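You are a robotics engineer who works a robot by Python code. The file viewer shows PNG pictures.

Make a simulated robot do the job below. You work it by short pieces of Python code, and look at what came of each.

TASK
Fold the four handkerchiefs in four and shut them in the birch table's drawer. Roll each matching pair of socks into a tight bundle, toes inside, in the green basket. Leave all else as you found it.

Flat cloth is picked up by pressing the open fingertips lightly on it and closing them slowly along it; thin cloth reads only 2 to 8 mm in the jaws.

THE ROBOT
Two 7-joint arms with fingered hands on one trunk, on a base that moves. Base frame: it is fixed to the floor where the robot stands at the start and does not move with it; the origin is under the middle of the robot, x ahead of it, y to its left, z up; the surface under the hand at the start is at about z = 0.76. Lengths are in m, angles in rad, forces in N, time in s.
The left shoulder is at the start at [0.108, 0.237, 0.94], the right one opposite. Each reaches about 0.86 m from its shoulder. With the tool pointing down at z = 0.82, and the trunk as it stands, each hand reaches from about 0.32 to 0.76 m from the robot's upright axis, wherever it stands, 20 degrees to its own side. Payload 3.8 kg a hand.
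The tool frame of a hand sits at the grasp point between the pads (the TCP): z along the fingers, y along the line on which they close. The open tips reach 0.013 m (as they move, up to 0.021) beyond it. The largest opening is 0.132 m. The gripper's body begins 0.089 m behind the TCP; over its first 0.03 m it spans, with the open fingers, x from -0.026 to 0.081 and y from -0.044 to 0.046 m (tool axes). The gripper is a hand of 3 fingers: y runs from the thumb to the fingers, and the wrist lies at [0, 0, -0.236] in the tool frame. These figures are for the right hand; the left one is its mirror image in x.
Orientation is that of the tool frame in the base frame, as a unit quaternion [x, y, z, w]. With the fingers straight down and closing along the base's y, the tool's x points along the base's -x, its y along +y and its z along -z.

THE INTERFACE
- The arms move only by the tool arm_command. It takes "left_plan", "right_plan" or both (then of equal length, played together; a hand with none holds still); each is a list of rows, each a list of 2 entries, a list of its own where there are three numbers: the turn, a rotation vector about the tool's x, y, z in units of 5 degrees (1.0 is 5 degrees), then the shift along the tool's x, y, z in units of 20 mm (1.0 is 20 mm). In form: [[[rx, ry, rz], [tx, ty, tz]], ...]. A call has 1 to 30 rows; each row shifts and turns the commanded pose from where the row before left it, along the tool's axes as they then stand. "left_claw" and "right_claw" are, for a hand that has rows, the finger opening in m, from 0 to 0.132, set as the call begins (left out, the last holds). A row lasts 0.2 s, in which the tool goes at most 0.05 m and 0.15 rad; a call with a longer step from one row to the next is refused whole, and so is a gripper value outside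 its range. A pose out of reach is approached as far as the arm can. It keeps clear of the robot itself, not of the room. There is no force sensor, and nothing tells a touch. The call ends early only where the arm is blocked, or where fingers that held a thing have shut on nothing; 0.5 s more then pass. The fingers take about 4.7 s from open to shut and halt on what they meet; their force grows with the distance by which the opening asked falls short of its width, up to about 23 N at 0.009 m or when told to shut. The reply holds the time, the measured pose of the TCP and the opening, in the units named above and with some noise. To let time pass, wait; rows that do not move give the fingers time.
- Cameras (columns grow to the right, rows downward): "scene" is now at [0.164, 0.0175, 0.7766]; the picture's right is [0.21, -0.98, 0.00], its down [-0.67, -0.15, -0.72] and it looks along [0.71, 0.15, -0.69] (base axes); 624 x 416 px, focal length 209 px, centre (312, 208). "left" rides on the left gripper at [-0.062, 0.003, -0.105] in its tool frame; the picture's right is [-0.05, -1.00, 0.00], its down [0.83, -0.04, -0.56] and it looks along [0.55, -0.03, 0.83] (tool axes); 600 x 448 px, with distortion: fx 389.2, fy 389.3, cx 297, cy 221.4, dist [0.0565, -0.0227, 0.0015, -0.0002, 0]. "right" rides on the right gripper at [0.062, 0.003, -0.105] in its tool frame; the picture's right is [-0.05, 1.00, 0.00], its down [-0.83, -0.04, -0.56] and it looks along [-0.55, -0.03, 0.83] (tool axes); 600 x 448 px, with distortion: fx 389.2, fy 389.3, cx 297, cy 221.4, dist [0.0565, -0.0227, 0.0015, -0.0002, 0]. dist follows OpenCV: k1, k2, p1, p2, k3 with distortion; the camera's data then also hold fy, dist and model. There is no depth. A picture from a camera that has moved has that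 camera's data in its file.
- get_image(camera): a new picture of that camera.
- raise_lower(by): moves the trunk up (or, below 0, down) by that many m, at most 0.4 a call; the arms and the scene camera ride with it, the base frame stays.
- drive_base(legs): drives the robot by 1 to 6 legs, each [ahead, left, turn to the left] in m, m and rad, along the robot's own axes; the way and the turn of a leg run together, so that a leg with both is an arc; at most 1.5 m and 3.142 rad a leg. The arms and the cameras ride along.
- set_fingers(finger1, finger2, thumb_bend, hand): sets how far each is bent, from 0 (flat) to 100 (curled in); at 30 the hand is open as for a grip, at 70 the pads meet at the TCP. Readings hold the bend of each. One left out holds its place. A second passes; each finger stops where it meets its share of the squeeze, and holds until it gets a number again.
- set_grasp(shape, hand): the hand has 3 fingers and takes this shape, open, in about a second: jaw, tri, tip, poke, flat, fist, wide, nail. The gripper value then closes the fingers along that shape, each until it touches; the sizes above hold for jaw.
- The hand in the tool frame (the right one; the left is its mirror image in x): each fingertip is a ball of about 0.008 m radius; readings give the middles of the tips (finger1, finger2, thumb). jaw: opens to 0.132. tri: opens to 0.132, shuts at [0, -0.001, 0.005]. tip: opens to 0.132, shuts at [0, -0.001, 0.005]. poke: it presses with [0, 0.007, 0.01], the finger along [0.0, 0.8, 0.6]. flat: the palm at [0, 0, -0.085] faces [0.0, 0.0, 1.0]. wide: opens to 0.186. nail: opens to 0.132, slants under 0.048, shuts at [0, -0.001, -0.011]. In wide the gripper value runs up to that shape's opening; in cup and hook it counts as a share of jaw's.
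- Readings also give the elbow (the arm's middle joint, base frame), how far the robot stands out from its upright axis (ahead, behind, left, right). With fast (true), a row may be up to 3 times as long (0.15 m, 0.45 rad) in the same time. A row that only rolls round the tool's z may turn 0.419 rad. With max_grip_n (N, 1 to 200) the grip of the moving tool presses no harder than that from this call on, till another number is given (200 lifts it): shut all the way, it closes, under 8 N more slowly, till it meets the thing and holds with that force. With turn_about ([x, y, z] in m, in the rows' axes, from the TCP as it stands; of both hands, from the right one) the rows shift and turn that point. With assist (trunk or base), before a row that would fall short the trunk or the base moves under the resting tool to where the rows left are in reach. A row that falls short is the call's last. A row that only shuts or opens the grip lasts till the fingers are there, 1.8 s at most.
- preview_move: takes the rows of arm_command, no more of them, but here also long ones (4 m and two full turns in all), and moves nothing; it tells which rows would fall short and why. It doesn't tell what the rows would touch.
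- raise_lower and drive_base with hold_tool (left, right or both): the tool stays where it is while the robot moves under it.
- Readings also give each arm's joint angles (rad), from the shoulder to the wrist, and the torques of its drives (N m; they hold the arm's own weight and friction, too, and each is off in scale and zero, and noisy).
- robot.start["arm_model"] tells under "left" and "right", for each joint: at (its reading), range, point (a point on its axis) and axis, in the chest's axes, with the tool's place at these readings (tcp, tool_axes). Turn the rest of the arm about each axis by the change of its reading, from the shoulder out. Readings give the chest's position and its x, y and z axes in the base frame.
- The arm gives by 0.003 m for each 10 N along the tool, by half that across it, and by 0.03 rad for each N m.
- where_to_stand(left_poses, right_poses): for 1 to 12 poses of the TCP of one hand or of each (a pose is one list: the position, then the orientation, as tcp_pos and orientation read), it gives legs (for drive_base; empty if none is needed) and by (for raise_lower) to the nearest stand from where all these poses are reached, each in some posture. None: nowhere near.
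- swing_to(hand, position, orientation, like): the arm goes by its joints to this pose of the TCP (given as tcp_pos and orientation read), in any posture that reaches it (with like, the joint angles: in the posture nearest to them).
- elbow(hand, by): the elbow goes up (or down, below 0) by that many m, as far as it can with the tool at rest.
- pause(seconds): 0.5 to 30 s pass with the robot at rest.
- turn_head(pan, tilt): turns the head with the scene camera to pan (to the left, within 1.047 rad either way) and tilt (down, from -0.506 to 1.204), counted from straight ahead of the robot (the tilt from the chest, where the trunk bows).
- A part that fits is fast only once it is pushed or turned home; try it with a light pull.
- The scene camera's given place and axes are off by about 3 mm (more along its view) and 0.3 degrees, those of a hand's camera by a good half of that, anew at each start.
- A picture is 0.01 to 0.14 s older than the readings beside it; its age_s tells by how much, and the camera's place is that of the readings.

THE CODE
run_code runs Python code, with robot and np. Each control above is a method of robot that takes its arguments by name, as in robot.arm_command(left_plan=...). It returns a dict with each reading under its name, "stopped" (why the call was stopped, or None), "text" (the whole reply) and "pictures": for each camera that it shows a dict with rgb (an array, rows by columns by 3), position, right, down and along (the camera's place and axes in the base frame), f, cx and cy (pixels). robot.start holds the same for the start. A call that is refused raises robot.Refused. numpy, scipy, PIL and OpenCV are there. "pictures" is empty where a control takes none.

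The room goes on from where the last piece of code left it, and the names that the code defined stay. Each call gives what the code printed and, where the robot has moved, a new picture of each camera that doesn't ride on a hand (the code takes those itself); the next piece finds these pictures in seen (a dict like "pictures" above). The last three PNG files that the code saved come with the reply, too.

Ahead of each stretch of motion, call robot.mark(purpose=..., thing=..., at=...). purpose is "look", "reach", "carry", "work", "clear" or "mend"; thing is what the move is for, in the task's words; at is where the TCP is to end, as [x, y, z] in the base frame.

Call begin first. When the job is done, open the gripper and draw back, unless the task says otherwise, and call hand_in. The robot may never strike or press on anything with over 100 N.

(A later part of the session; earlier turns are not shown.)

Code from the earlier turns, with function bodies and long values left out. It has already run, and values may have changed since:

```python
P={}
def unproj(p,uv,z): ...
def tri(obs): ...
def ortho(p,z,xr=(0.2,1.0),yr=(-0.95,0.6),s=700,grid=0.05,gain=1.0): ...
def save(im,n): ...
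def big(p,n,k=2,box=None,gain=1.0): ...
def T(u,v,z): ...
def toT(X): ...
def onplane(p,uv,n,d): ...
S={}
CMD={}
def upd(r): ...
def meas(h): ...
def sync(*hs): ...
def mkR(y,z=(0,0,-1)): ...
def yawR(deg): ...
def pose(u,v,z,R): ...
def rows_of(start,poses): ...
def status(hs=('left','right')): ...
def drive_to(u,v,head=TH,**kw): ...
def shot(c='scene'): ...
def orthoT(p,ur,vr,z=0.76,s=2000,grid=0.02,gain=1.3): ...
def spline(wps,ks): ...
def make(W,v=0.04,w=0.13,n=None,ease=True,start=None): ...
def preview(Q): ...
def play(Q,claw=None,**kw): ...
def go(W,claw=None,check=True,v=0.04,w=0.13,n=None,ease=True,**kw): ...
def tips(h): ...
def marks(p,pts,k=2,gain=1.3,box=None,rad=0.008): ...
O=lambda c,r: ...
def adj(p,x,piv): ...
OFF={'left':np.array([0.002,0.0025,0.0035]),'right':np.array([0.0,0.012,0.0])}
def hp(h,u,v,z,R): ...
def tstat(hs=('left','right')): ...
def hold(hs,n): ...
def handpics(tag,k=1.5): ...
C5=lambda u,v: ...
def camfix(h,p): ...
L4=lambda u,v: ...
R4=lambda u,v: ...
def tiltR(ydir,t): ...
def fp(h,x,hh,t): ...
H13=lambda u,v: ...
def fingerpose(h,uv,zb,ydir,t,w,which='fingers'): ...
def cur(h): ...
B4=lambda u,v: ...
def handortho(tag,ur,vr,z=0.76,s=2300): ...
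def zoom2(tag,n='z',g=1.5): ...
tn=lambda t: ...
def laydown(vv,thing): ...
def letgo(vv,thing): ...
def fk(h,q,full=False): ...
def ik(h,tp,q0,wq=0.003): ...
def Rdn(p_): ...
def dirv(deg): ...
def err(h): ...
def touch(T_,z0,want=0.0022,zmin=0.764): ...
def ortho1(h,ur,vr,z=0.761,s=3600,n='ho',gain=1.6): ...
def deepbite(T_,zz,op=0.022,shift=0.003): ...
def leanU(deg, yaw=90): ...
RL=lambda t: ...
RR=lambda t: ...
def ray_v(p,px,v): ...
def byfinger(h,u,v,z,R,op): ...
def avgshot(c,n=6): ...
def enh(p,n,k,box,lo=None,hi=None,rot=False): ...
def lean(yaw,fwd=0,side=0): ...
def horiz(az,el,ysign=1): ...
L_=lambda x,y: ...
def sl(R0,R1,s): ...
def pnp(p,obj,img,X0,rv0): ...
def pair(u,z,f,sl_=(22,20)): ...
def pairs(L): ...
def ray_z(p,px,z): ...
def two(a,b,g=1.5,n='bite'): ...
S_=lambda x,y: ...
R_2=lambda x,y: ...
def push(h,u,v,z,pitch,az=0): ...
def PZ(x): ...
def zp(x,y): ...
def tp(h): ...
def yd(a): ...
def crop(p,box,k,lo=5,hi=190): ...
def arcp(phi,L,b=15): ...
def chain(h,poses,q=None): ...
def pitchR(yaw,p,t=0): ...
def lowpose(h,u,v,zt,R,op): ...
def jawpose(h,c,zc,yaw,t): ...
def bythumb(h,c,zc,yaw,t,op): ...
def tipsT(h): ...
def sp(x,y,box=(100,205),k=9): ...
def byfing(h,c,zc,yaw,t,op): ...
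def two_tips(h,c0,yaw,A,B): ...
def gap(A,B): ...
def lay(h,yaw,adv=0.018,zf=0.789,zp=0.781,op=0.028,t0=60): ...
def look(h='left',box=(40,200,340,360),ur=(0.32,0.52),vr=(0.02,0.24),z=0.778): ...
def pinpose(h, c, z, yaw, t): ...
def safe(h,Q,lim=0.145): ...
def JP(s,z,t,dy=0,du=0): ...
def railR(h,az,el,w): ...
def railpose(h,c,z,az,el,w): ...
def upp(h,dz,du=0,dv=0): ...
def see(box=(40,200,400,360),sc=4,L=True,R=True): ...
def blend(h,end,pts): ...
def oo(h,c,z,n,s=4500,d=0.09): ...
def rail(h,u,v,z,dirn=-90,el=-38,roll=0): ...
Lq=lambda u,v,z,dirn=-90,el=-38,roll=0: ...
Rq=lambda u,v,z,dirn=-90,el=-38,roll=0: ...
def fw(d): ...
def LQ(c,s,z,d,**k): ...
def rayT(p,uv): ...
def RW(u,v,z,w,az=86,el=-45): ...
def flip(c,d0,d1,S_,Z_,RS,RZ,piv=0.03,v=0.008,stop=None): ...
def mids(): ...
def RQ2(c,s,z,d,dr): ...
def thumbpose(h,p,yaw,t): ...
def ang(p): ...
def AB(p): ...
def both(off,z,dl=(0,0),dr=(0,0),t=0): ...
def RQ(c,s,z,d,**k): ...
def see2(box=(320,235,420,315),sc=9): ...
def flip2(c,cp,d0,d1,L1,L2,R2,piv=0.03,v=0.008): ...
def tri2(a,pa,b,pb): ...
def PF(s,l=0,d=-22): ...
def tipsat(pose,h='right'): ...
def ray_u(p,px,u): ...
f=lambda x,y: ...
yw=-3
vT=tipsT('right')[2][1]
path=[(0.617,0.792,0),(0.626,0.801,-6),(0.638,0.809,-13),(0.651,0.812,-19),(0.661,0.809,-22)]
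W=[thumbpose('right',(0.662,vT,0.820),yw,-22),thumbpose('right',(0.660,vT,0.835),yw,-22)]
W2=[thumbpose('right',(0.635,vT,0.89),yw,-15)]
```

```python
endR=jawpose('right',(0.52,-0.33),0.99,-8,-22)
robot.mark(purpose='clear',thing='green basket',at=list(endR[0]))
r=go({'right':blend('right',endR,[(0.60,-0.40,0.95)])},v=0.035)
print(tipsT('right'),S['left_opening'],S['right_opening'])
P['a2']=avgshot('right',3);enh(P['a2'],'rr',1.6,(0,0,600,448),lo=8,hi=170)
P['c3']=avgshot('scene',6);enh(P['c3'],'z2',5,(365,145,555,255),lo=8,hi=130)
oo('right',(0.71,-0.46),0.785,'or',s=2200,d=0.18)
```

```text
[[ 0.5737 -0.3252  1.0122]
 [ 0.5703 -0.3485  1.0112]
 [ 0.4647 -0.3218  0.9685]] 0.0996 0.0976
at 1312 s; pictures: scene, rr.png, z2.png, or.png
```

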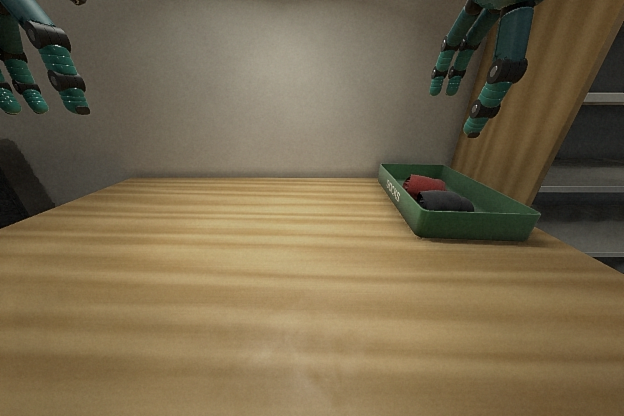

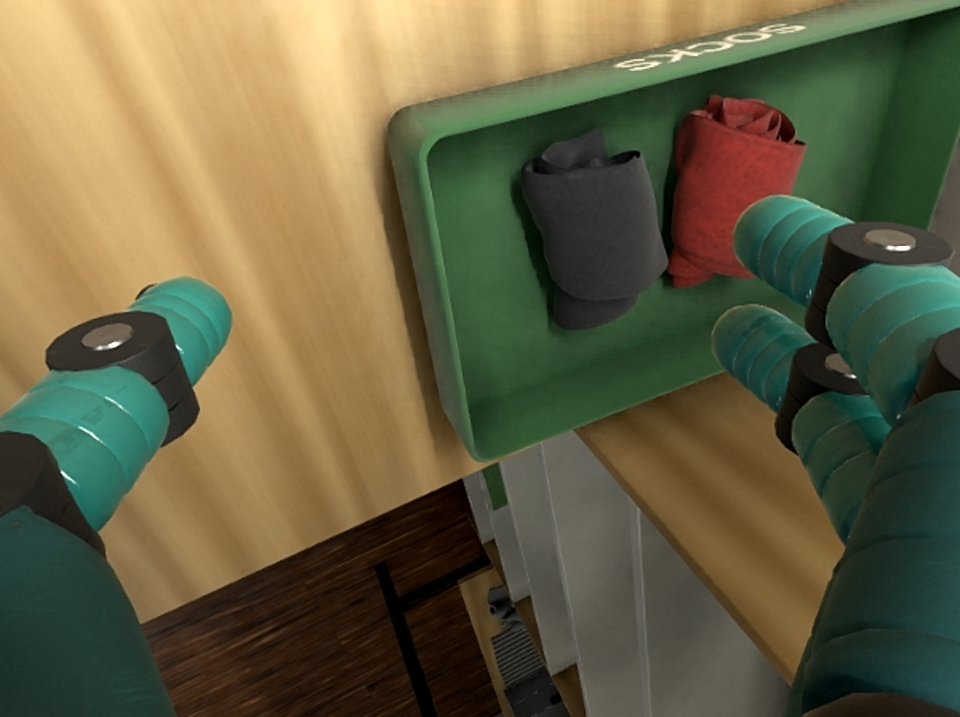

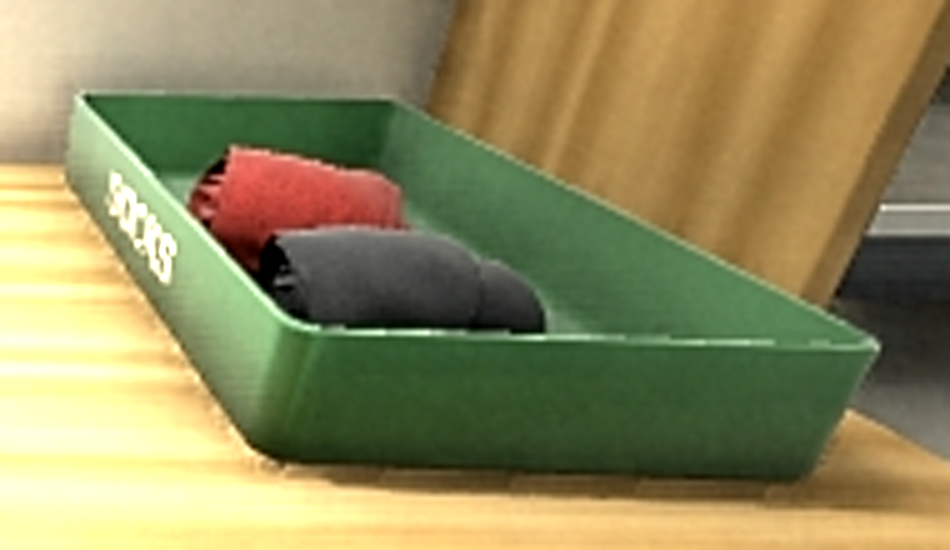

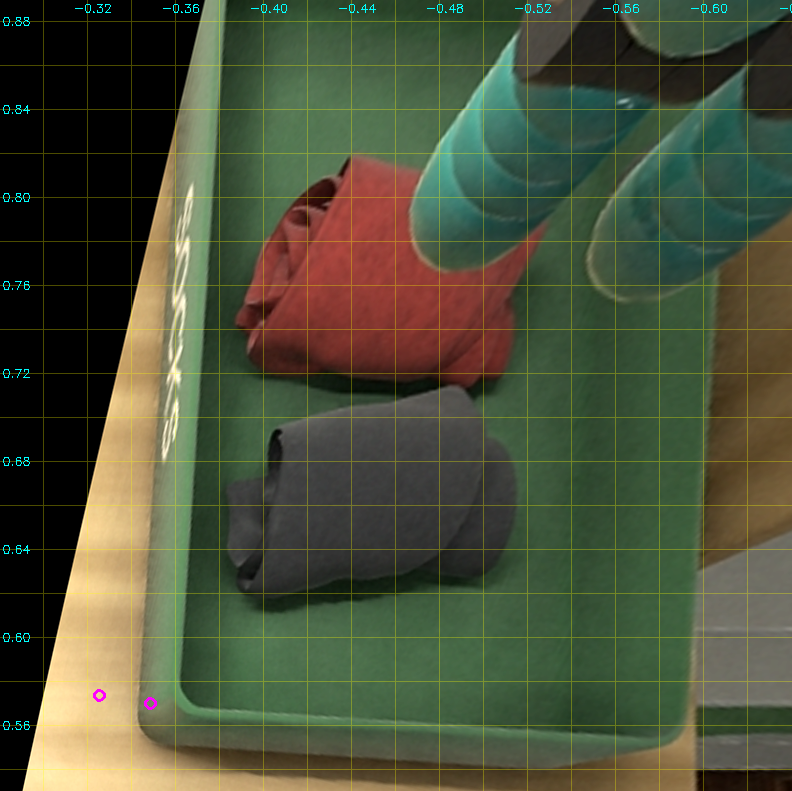

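```python
P['a2']=avgshot('right',6);enh(P['a2'],'rr',7,(225,325,365,448),lo=3,hi=140)
P['a']=avgshot('left',3);enh(P['a'],'ll',1.5,(0,0,600,448),lo=5,hi=200)
a=orthoT(P['bask0'],(0.50,0.92),(-0.62,-0.30),s=1400,z=0.76,gain=1.8);b=orthoT(P['c3'],(0.50,0.92),(-0.62,-0.30),s=1400,z=0.76,gain=1.8)
save(np.hstack([a,b]),'bk')
print(list(P.keys()))
```

```text
['s0', 's1', 'left1', 'right1', 'st', 'right0', 'w0', 'w1scene', 'w1left', 'w1right', 'w2left', 'w2right', 'w3left', 'w3right', 'w3', 'w4left', 'w4right', 'w4', 'w5r', 'w5l', 'w6r', 'w7r', 'w8l', 'w9l', 'w10left', 'w10right', 'w11left', 'w11right', 'w12left', 'w12right', 'w13left', 'w13right', 'w14left', 'w14right', 'w15left', 'w15right', 'w16left', 'w16right', 'w16', 'w17left', 'w17right', 'w17', 'w18left', 'w18right', 'w18', 'w19left', 'w19right', 'w19', 'w20left', 'w20right', 'w20', 'b0', 'b1left', 'b1right', 'b2left', 'b2right', 'b3left', 'b3right', 'b4left', 'b4right', 'b5left', 'b5right', 'b6left', 'b6right', 'b7left', 'b7right', 'b8left', 'b8right', 'b9left', 'b9right', 'b10left', 'b10right', 'b11left', 'b11right', 'b12left', 'b12right', 'b13left', 'b13right', 'b14left', 'b14right', 'r0', 'r1left', 'r1right', 'r2left', 'r2right', 'r3left', 'r3right', 'r4left', 'r4right', 'r5left', 'r5right', 'r6left', 'r6right', 'r7left', 'r7right', 'r8left', 'r8right', 'r9left', 'r9right', 'g0', 'g1left', 'g1right', 'g2left', 'g2right', 'g3left', 'g3right', 'g4left', 'g4right', 'g5left', 'g5right', 'g6left', 'g6right', 'd0', 'd1left', 'd1right', 'd2', 'd3left', 'd3right', 'lastright', 'preright', 'postright', 'g7', 'g8', 'g9', 'lastleft', 'q1left', 'q1right', 'gleft', 'gright', 'preleft', 'postleft', 'greytop', 'greysc', 'greytop2', 'socks0', 'kleft', 'kright', 'bask0', 's_now', 'r_now', 'pinleft', 'pinright', 'rim', 'up1', 'up2',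 'up3', 'hang', 'w1', 'smleft', 'smright', 'w2', 'frleft', 'frright', 'drleft', 'drright', 'upleft', 'upright', 'stleft', 'stright', 'lyleft', 'lyright', 'w5', 'a', 'b', 'c', 'a2', 'a3', 'bask1', 'dk0', 'c1', 'c2', 'c3']
at 1312 s; pictures: rr.png, ll.png, bk.png
```

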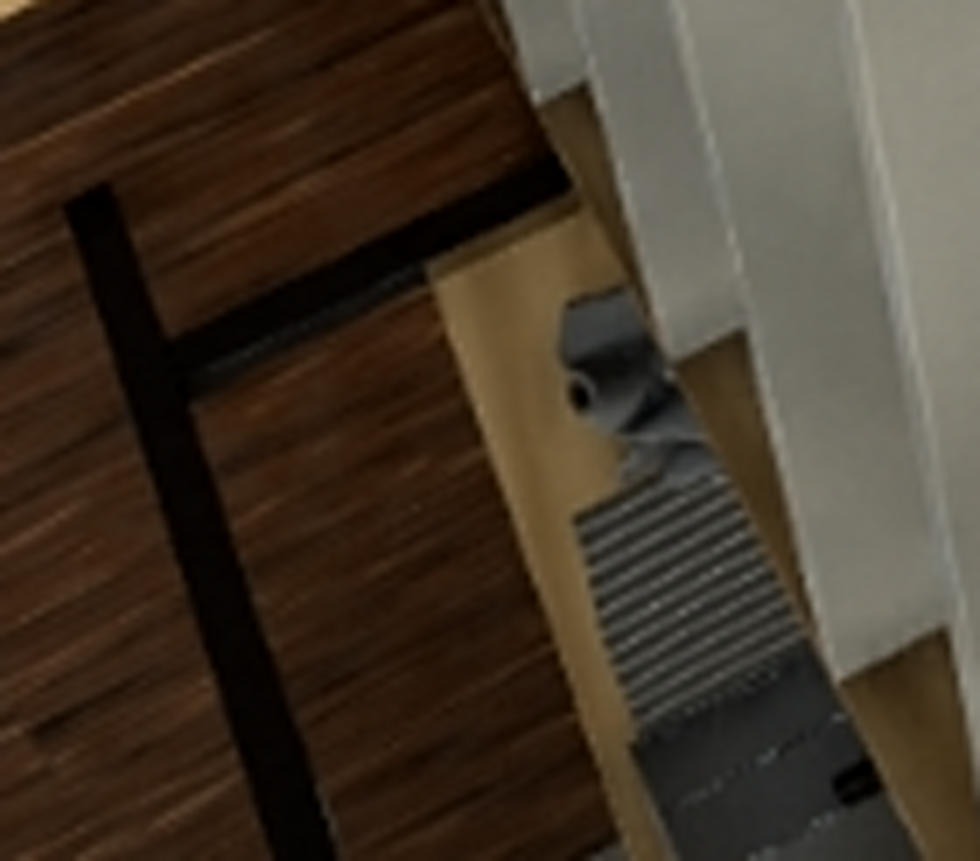

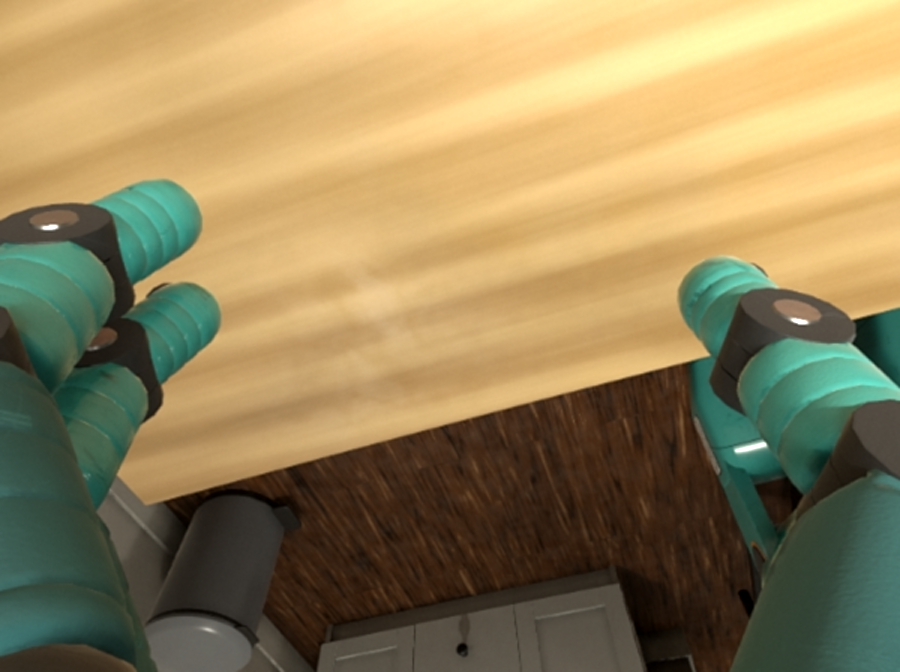

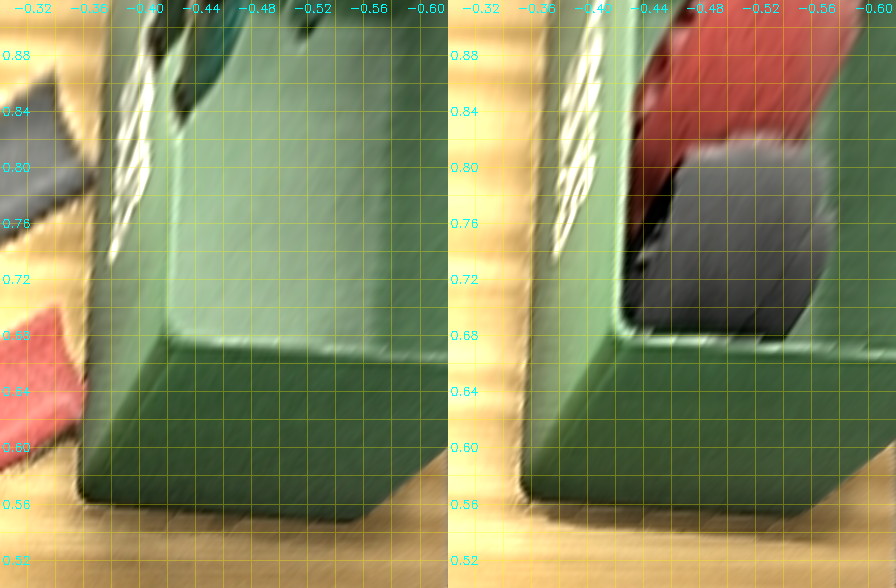

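Request:
hand_in()

```text
Handed in.
```

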